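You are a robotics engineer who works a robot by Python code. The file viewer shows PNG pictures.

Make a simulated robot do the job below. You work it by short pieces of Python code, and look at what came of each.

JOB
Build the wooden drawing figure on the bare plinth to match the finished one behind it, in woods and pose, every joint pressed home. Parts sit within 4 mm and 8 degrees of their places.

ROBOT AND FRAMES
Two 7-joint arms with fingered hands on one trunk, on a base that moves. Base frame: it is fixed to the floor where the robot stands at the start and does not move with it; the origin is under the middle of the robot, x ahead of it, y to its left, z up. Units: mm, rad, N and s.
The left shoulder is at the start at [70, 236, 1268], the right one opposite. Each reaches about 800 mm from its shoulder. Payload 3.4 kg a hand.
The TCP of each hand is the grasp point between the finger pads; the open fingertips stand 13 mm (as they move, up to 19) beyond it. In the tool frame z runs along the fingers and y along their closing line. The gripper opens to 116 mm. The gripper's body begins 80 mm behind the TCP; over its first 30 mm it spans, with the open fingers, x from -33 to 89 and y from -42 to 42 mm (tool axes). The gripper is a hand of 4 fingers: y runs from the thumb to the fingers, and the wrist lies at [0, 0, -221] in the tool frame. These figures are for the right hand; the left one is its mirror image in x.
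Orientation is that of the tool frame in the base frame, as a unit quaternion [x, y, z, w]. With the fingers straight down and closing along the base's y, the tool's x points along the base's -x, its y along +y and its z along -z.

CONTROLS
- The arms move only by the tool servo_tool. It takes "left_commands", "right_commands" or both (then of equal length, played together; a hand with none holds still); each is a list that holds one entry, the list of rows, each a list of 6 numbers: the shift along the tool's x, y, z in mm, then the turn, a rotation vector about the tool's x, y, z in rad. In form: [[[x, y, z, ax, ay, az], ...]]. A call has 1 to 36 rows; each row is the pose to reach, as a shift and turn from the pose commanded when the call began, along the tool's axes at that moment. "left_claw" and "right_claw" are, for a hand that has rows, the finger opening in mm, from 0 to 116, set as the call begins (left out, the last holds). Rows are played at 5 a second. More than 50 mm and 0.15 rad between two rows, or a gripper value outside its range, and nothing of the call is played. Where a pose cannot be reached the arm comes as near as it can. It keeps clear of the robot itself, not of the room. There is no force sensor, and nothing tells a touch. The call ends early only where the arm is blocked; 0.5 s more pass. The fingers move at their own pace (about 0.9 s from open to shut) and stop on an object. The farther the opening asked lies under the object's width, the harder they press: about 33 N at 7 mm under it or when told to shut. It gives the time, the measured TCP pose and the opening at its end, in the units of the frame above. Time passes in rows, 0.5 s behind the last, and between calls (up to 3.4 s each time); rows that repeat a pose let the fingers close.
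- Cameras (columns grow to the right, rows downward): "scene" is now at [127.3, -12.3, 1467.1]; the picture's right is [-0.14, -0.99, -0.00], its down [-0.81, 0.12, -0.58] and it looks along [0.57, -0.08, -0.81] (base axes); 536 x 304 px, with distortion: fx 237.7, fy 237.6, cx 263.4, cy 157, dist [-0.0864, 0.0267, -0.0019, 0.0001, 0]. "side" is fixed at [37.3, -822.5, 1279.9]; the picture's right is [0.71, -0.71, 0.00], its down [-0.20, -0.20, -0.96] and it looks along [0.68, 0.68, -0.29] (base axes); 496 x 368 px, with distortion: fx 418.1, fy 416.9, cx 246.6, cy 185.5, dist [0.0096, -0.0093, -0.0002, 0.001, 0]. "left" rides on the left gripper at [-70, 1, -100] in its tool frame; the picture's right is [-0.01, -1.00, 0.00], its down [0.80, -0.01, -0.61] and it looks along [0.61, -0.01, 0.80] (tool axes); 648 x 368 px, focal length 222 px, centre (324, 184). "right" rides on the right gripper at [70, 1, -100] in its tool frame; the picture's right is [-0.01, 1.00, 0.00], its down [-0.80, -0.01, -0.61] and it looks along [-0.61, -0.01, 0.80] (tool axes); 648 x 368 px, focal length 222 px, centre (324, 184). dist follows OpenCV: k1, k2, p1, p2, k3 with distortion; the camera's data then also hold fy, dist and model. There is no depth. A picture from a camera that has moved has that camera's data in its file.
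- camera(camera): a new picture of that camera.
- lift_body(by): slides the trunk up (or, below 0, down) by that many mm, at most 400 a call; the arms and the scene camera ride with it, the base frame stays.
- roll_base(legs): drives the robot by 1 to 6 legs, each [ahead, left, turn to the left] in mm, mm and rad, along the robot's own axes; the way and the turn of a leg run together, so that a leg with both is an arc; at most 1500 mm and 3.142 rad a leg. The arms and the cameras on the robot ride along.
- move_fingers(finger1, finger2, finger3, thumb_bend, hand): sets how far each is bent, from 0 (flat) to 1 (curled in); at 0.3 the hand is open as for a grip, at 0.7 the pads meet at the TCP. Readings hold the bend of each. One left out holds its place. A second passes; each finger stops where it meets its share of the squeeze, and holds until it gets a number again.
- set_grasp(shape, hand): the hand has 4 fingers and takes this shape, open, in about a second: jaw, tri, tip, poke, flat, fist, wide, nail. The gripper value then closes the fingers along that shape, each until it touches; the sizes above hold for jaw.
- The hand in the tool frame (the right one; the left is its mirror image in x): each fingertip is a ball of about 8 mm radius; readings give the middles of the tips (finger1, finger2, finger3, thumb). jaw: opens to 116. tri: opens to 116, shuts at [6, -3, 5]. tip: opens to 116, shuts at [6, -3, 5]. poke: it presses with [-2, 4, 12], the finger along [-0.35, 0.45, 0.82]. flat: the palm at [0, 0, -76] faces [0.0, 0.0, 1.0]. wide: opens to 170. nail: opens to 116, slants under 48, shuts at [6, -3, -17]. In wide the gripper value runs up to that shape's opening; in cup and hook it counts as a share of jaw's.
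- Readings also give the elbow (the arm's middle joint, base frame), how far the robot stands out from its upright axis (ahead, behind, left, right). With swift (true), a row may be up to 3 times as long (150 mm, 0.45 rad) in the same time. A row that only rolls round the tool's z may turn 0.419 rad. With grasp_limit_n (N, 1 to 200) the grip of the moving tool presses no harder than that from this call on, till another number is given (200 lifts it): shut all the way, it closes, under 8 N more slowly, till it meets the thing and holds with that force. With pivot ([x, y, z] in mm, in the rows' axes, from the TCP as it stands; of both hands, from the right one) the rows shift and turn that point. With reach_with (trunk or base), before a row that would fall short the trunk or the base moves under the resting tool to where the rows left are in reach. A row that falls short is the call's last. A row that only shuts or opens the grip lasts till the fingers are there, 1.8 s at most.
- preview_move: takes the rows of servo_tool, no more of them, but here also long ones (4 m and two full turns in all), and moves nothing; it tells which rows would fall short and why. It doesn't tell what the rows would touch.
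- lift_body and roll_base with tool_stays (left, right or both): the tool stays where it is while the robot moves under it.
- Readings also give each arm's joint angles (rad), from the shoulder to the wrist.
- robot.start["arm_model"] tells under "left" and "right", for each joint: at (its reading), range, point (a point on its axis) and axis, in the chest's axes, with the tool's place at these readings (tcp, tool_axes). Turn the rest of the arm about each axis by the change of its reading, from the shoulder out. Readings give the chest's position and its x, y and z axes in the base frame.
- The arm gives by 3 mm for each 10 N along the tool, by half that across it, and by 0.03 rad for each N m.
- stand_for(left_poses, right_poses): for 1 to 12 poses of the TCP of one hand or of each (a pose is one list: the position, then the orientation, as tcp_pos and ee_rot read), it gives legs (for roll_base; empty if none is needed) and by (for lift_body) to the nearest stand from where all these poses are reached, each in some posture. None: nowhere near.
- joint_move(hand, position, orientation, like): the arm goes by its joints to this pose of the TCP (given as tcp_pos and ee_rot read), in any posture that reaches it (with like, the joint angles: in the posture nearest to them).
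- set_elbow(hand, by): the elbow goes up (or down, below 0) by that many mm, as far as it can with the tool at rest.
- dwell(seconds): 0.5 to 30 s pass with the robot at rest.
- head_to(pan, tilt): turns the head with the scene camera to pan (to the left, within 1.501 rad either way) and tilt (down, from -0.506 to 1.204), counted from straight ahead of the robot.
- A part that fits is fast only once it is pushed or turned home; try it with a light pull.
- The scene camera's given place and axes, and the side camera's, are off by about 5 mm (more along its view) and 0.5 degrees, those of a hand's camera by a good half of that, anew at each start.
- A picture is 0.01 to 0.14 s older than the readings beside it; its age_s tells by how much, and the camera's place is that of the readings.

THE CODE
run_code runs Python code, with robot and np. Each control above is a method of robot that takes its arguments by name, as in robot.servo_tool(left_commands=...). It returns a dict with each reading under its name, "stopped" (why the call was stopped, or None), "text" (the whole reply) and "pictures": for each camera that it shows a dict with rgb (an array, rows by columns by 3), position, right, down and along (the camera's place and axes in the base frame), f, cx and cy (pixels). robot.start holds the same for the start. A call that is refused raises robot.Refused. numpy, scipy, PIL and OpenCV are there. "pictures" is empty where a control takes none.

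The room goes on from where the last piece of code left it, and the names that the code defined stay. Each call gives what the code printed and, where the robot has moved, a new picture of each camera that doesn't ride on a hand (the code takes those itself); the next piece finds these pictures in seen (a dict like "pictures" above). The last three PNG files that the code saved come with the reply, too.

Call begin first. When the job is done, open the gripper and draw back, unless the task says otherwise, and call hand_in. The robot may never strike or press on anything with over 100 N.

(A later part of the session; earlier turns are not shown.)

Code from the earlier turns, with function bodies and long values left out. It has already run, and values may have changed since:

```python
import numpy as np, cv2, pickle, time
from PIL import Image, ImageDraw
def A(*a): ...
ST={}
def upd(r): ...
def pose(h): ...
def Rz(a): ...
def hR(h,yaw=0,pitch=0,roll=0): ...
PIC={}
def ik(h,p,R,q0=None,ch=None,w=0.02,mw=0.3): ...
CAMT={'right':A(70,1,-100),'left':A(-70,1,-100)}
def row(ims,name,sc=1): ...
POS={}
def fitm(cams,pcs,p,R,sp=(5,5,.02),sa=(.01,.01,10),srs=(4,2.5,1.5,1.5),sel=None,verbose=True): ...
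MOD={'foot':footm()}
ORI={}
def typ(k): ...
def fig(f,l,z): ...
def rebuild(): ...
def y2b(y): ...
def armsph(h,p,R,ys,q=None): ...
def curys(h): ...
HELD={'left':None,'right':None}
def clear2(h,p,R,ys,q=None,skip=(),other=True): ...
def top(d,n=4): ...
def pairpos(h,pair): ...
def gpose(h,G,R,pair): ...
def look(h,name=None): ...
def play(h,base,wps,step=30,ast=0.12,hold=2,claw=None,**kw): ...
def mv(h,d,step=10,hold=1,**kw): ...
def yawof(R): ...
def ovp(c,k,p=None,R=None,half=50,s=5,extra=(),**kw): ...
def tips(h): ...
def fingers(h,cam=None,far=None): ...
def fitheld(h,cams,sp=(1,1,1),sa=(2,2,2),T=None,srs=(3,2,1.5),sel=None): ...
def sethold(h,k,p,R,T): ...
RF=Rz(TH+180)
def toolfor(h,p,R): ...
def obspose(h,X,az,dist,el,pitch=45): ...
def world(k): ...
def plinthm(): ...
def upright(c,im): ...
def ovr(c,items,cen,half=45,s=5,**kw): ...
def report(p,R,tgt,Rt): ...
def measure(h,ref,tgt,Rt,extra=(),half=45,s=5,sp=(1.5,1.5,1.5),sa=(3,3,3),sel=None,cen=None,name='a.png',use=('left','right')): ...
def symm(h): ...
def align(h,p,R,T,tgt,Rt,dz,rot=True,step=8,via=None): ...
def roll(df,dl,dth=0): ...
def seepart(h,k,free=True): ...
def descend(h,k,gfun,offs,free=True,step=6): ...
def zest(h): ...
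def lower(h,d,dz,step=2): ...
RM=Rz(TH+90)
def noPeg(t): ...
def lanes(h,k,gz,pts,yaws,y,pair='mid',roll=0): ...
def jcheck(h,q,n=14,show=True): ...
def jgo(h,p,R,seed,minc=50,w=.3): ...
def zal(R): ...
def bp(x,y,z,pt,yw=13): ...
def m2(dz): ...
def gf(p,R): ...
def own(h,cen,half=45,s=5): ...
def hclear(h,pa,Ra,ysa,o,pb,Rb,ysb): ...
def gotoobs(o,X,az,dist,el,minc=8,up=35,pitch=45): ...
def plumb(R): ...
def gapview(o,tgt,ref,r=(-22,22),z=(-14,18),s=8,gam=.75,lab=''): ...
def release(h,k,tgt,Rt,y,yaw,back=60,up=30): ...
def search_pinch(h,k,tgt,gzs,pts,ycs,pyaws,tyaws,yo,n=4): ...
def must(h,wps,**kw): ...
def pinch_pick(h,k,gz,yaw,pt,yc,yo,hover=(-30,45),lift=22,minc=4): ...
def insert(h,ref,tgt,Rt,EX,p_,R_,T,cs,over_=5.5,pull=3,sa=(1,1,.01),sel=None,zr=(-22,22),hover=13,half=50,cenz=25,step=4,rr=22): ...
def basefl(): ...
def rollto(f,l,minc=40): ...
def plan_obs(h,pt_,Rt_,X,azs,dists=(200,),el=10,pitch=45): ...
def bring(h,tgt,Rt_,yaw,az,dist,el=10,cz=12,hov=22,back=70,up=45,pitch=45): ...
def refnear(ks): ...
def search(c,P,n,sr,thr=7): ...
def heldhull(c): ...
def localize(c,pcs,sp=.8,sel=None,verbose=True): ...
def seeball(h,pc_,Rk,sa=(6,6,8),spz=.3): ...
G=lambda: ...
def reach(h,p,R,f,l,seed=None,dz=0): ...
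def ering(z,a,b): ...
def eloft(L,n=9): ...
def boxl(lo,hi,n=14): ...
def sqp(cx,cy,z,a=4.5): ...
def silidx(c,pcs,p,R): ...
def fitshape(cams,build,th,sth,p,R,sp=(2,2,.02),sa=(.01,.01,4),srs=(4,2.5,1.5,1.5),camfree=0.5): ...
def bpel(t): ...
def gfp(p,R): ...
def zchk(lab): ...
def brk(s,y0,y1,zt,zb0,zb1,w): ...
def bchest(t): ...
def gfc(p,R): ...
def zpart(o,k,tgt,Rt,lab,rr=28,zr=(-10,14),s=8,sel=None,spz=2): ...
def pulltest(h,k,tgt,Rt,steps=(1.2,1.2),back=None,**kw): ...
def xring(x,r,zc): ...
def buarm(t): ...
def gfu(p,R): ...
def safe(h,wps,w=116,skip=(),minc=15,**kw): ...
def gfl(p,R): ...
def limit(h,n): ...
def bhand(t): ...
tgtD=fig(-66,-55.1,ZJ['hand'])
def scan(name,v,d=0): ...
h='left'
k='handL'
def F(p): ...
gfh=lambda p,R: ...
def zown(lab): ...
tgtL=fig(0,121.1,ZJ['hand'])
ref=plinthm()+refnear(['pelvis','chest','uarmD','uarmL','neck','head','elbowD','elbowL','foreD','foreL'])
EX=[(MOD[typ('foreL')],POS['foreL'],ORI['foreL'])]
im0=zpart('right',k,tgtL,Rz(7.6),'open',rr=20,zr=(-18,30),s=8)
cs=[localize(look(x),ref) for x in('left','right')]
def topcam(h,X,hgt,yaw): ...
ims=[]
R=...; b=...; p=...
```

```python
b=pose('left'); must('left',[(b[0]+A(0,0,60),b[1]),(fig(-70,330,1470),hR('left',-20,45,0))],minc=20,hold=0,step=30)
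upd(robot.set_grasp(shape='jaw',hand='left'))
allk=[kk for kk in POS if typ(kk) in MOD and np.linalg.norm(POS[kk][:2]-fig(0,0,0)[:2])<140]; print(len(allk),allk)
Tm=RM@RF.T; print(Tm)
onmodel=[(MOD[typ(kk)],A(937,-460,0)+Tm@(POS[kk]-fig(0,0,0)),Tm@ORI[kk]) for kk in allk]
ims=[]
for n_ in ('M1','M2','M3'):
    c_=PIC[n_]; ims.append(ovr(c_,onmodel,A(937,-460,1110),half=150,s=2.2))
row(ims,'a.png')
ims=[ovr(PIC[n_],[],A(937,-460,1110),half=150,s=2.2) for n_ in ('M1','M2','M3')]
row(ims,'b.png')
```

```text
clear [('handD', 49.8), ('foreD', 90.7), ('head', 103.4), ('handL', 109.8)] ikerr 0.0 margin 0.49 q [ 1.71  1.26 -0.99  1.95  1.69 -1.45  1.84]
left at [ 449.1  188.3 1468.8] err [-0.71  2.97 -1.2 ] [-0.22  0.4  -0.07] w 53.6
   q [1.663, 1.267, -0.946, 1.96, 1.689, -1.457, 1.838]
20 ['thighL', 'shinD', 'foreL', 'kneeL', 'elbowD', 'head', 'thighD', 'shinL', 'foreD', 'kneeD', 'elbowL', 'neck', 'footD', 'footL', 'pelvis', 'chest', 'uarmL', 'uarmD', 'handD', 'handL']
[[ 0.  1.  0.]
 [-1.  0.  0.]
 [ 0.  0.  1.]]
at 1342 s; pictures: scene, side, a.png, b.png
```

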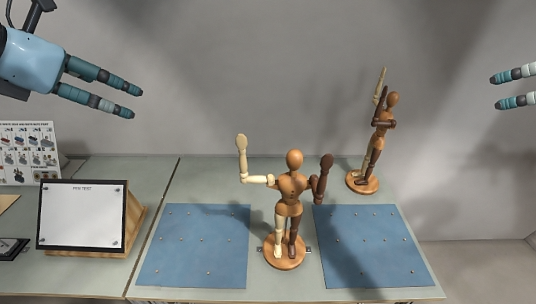

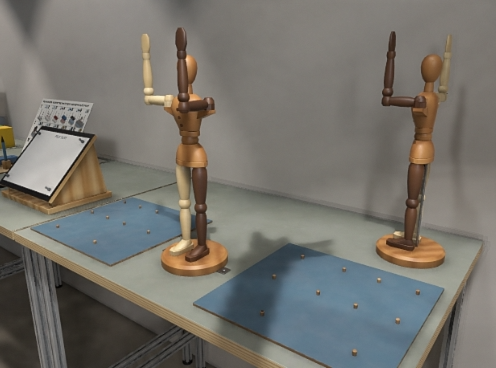

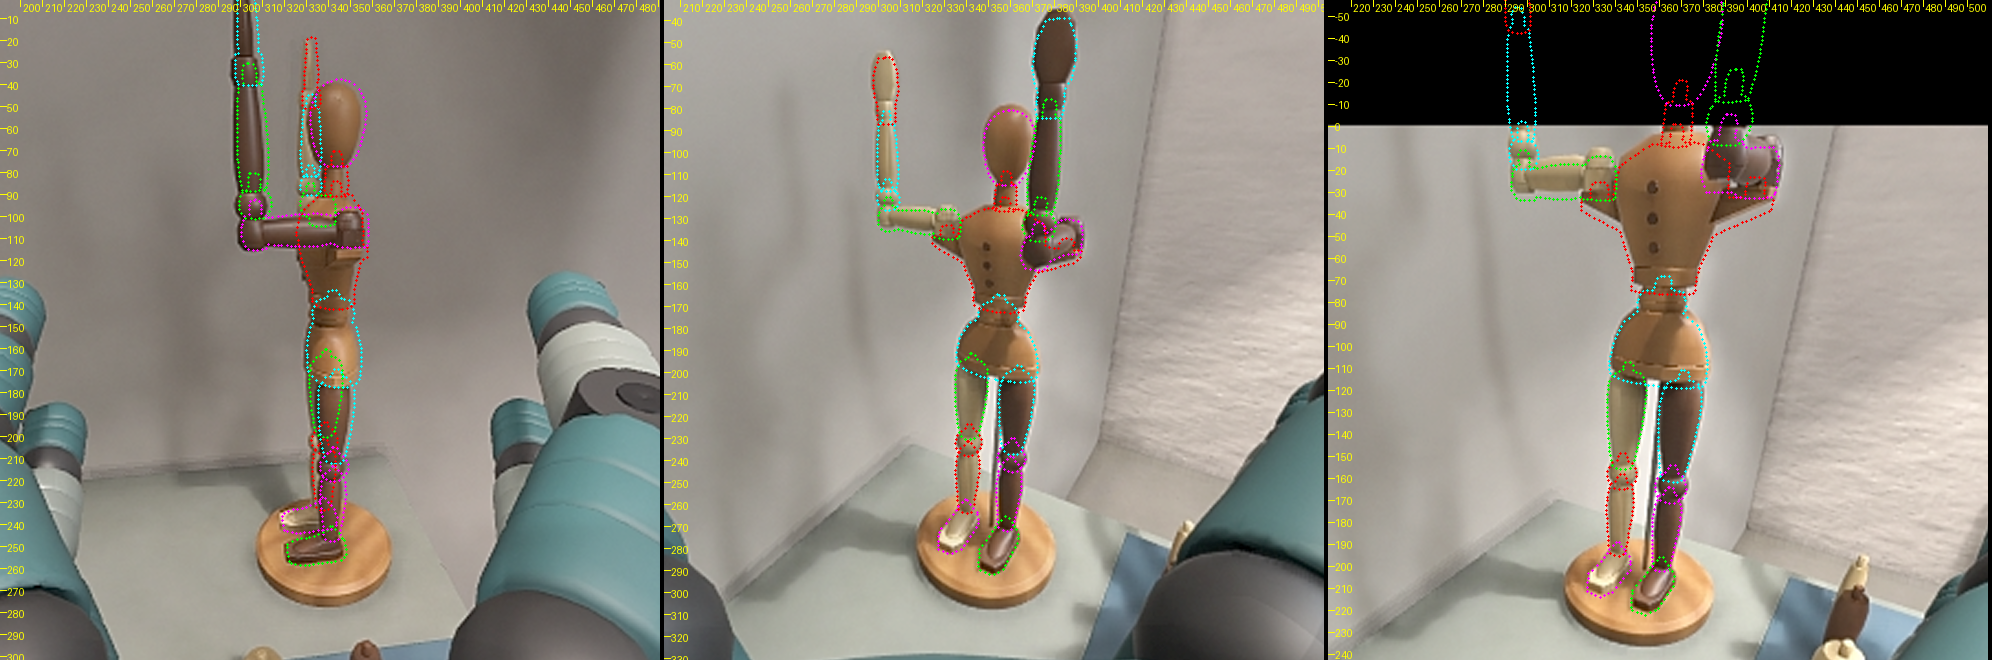

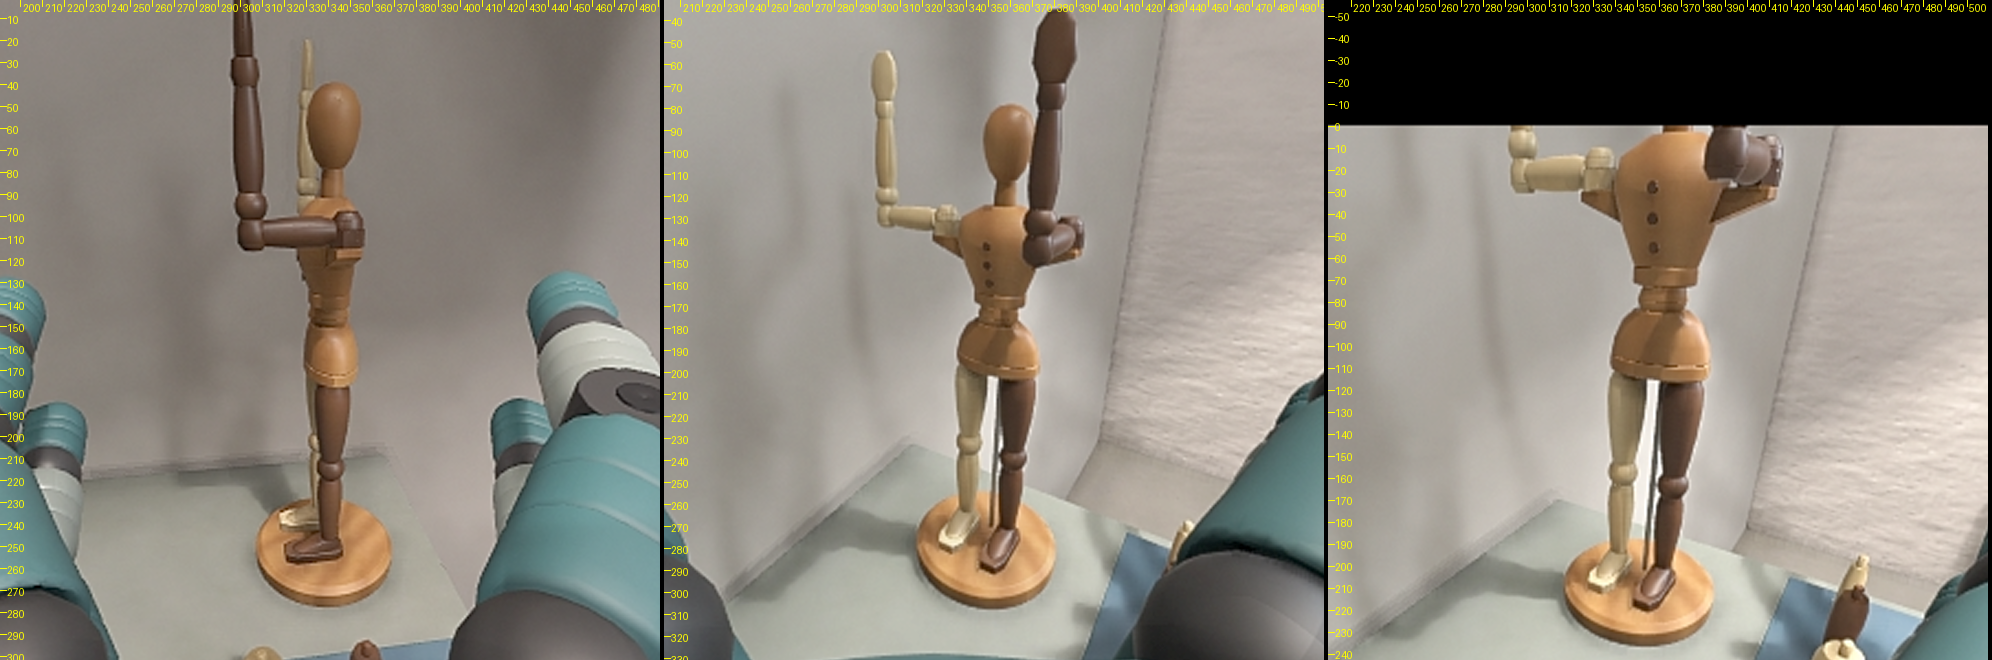

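```python
rollto(-680,0)
for z in (1230,1090,950):
  for az in (15,25):
    p,R=obspose('right',fig(0,0,z),az,290,8,50); q,e,mg=ik('right',p,R,A(ST['right_joint angles']),w=.1)
    print(z,az,F(p),top(clear2('right',p,R,curys('right'),q,other=True),3),q,'%.1f %.2f'%(e,mg))
print(F(pose('right')[0]),F(pose('left')[0]))
```

```text
roll clear [('handL', 206.7), ('foreL', 237.5), ('handD', 252.4), ('elbowL', 277.9)]
base -112.3 -223.8 0.142 fig [-681.51   -0.76    0.  ] None chest z 1411.4
1230 15 [-164.1  -22.2 1259.7] [('foreD', 63.2), ('handD', 66.2), ('elbowD', 75.8)] [ 1.17  0.47 -1.24  2.1  -2.68  1.64  2.81] 0.0 0.18
1230 25 [-157.7  -50.4 1259.7] [('foreD', 61.4), ('handD', 64.7), ('elbowD', 74.2)] [ 1.12  0.67 -1.16  2.18 -2.56  1.42  2.61] 0.0 0.30
1090 15 [-164.1  -22.2 1119.7] [('uarmD', 87.3), ('elbowD', 100.9), ('foreD', 111.8)] [ 1.1   0.51 -1.56  1.96 -2.86  1.36  3.  ] 11.9 0.00
1090 25 [-157.7  -50.4 1119.7] [('uarmD', 86.0), ('elbowD', 99.1), ('foreD', 108.0)] [ 1.17  0.7  -1.65  2.04 -2.86  1.1   2.94] 0.2 0.00
950 15 [-164.1  -22.2  979.7] [('table', 97.8), ('kneeD', 131.8), ('thighD', 133.7)] [ 1.    0.39 -1.68  1.57 -2.86  1.06  3.  ] 55.9 0.00
950 25 [-157.7  -50.4  979.7] [('table', 97.8), ('kneeD', 128.2), ('thighD', 130.1)] [ 1.11  0.52 -1.83  1.64 -2.86  0.84  3.  ] 45.2 0.00
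[-214.9 -401.2 1498.2] [-186.   261.  1467.1]
at 1344 s; pictures: scene, side
```

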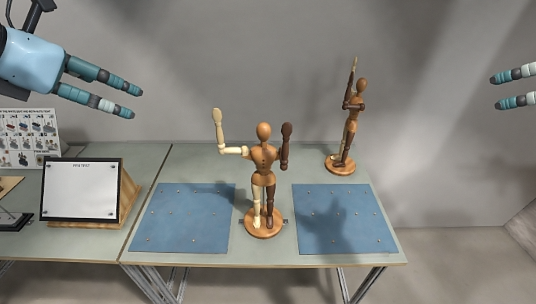

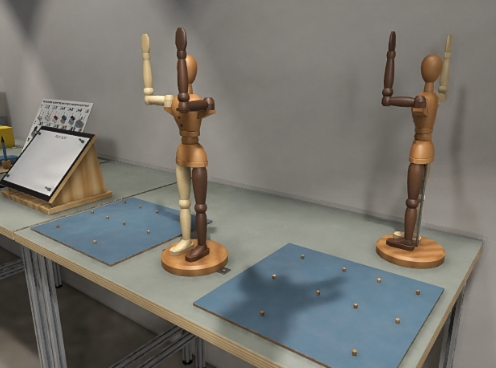

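```python
upd(robot.set_grasp(shape='wide',hand='right'))
p,R=obspose('right',fig(0,0,1230),20,300,6,50)
must('right',[(fig(-190,-200,1420),hR('right',25,50,180)),(p+A(-15,0,60),R),(p,R)],minc=30,hold=2,step=25)
fin=[localize(look('right'),ref)]
print(ST['right_elbow'],ST['left_elbow'])
for i in range(2):
    b=pose('right'); cl_=[top(clear2('right',b[0]+A(0,0,-dz),b[1],curys('right'),None,other=False),1)[0] for dz in(30,60,90,125)]; print(cl_)
    assert min(x[1] for x in cl_)>30 and min(ST['right_elbow'][2],ST['left_elbow'][2])-125>950
    upd(robot.lift_body(by=-125)); upd(robot.dwell(seconds=.5))
    fin.append(localize(look('right'),plinthm()+refnear(['pelvis','chest','thighD','thighL','shinD','shinL'])))
    print(ST['right_elbow'],ST['left_elbow'],pose('right')[0])
mine=[(MOD[typ(kk)],POS[kk],ORI[kk]) for kk in allk]
for c_,z,nm in zip(fin,(1235,1100,965),'abc'):
    row([ovr(c_,[],fig(0,20,z),half=110,s=4),ovr(c_,mine,fig(0,20,z),half=110,s=4)],nm+'.png')
```

```text
clear [('foreD', 96.1), ('handD', 97.9), ('elbowD', 106.1), ('uarmD', 113.6)] ikerr 0.0 margin 0.20 q [ 1.11  0.59 -1.21  2.18 -2.66  1.54  2.74]
right at [ 398.7 -195.5 1251.1] err [ 1.4  -1.67  0.4 ] [-0.21 -0.15 -0.15] w 169.1
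   q [1.227, 0.62, -1.311, 2.199, -2.606, 1.51, 2.813]
loc right [ 0.46  0.64 -0.49]
[233.3, -555.1, 1339.9] [-7.1, 284.2, 1437.1]
[('foreD', 96.7), ('elbowD', 95.9), ('uarmD', 97.1), ('uarmD', 106.7)]
loc right [-0.43  0.38 -0.6 ]
[234.0, -555.2, 1214.0] [-9.7, 286.0, 1313.3] [ 398.4 -195.8 1127.1]
[('uarmD', 118.7), ('uarmD', 132.1), ('uarmD', 144.4), ('table', 132.8)]
loc right [-1.25  0.13 -0.82]
[233.3, -554.5, 1088.7] [-7.7, 283.0, 1184.6] [ 397.6 -196.7 1001.7]
at 1356 s; pictures: scene, side, a.png, b.png, c.png
```

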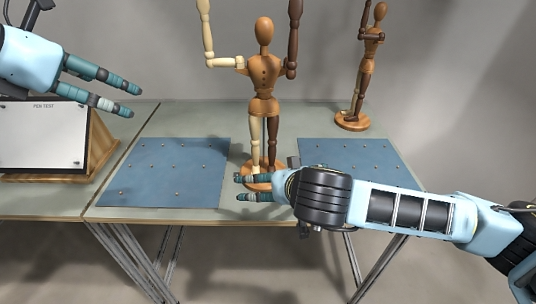

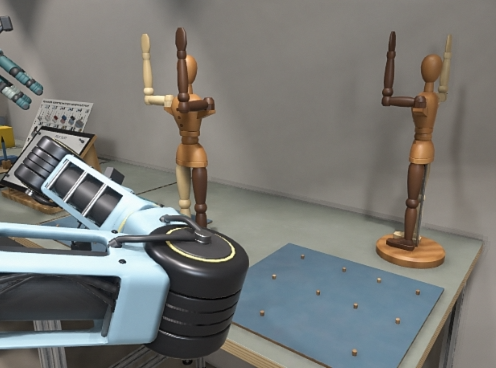

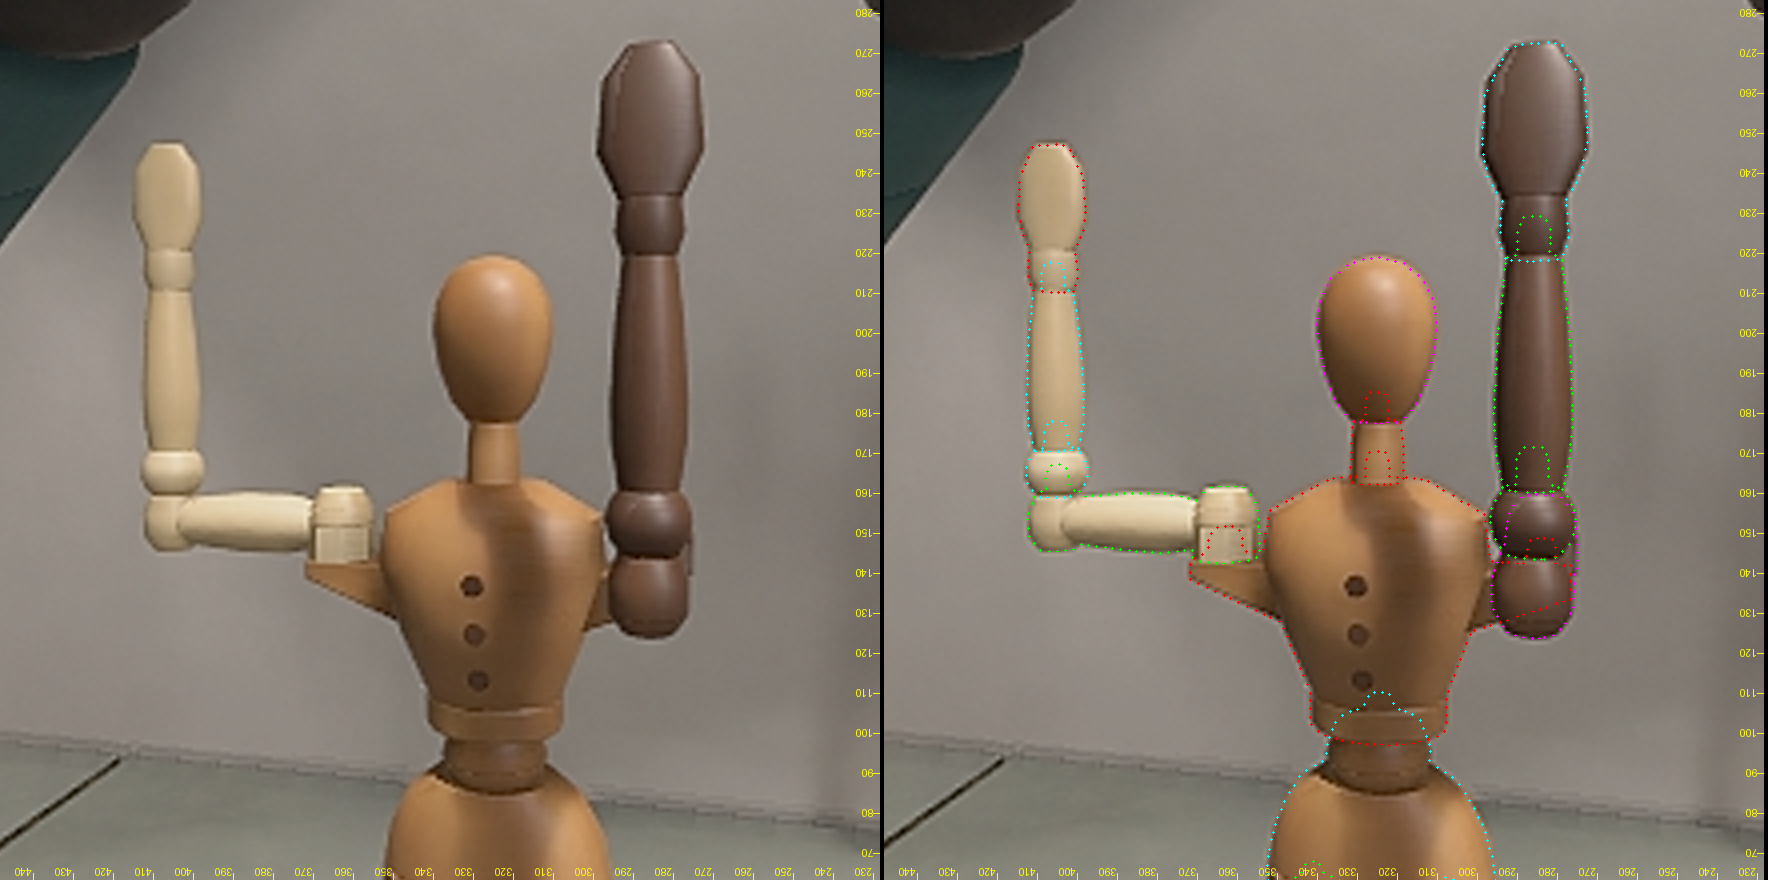

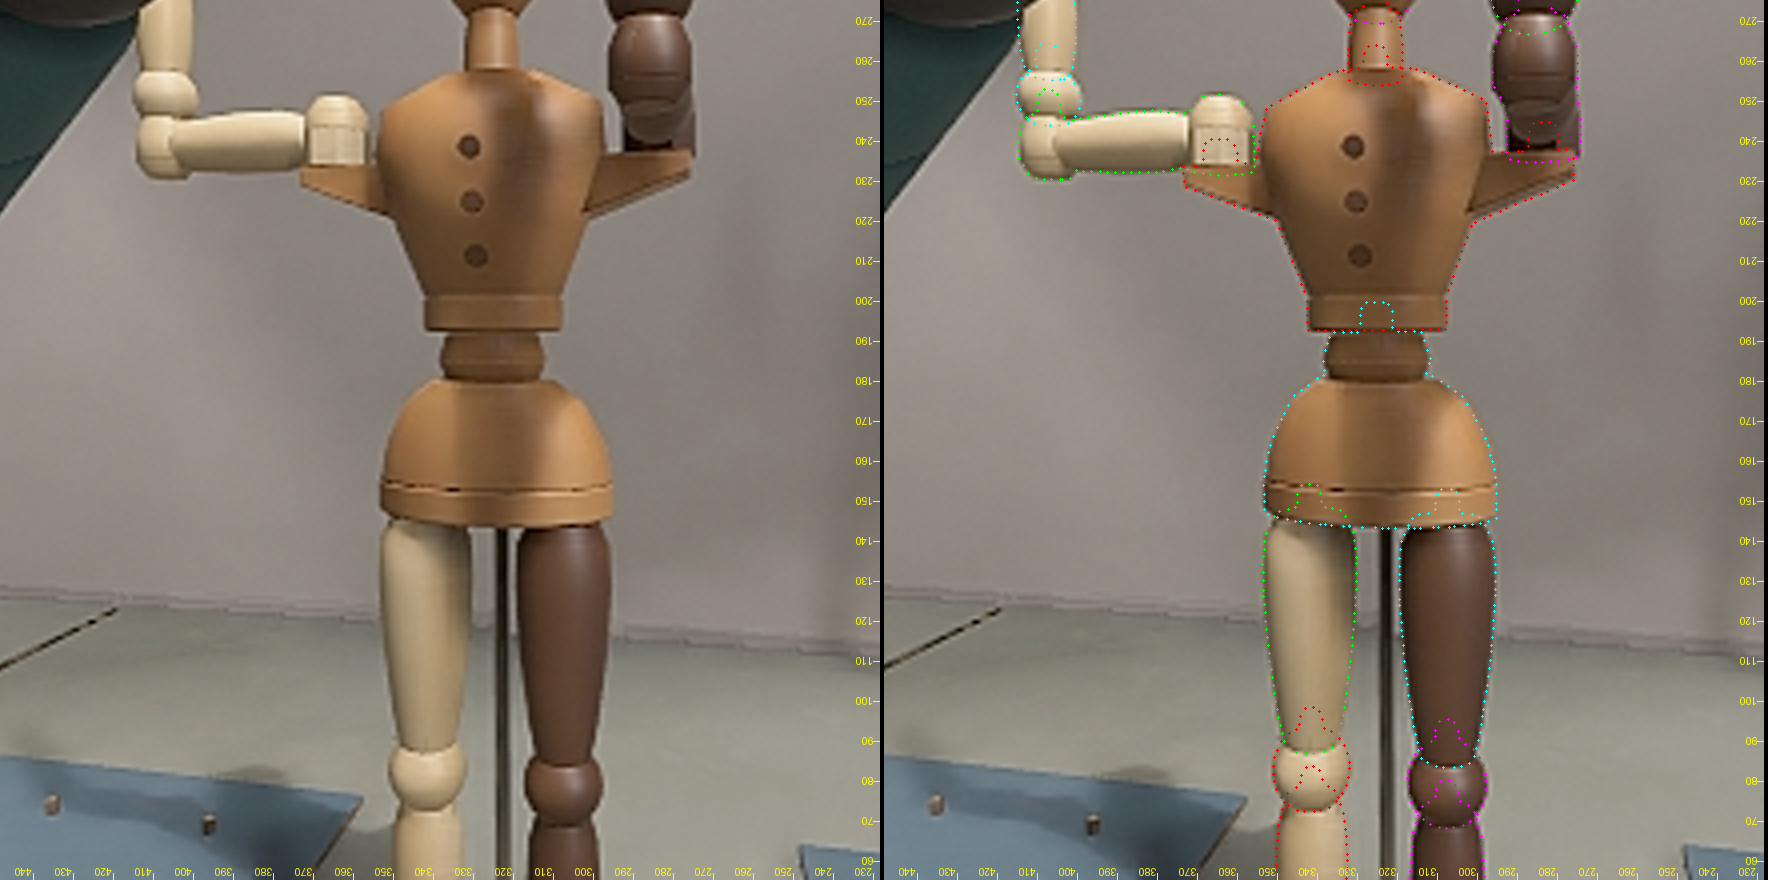

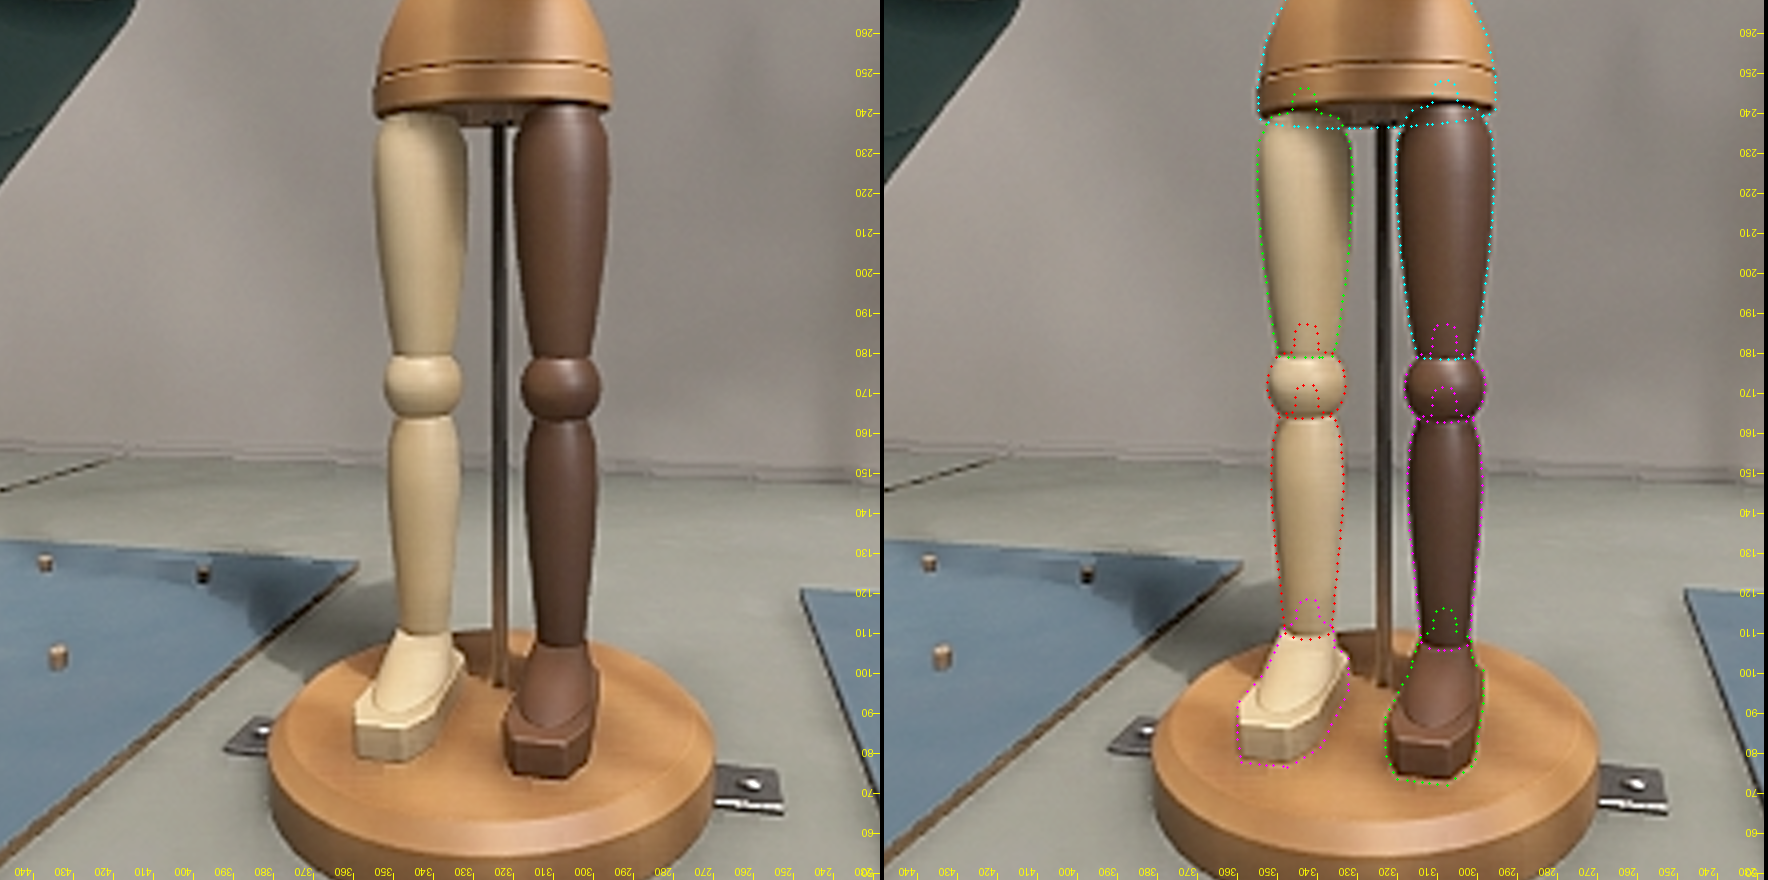

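```python
rollto(-740,0)
upd(robot.lift_body(by=170))
b=pose('right'); must('right',[(b[0]+A(0,-60,80),b[1]),(fig(-260,-330,1350),hR('right',25,50,180))],minc=40,hold=1,step=30)
upd(robot.set_grasp(shape='jaw',hand='right'))
upd(robot.dwell(seconds=3))
print(F(pose('right')[0]),F(pose('left')[0]),ST['right_width'],ST['left_width'])
```

```text
roll clear [('table', 132.4), ('uarmD', 163.2), ('thighD', 163.5), ('kneeD', 170.1)]
base -170.3 -236.1 0.127 fig [-740.63   -5.24    0.  ] None chest z 1161.3
clear [('uarmD', 153.3), ('elbowD', 153.4), ('foreD', 157.2), ('handD', 175.0)] ikerr 0.0 margin 0.17 q [ 1.14  1.61 -0.59  2.13 -1.48  1.18  1.85]
right at [ 348.  -492.9 1349.8] err [-1.24  1.18 -0.2 ] [ 0.12 -0.01 -0.1 ] w 169.1
   q [1.285, 1.614, -0.723, 2.15, -1.487, 1.187, 1.876]
[-261.  -328.6 1349.7] [-243.9  256.9 1387.6] 115.8 115.6
at 1368 s; pictures: scene, side
```

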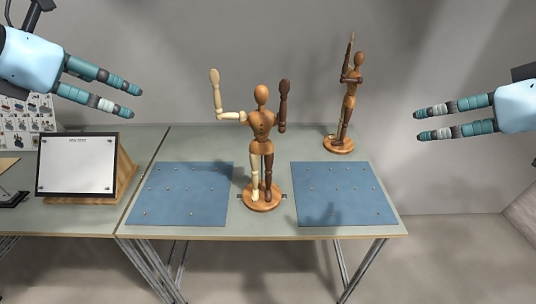

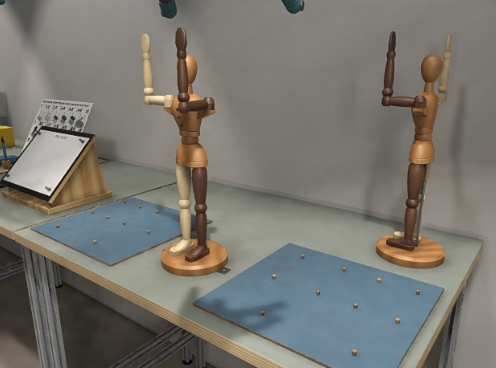

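Request:
hand_in()

```text
Handed in.
```

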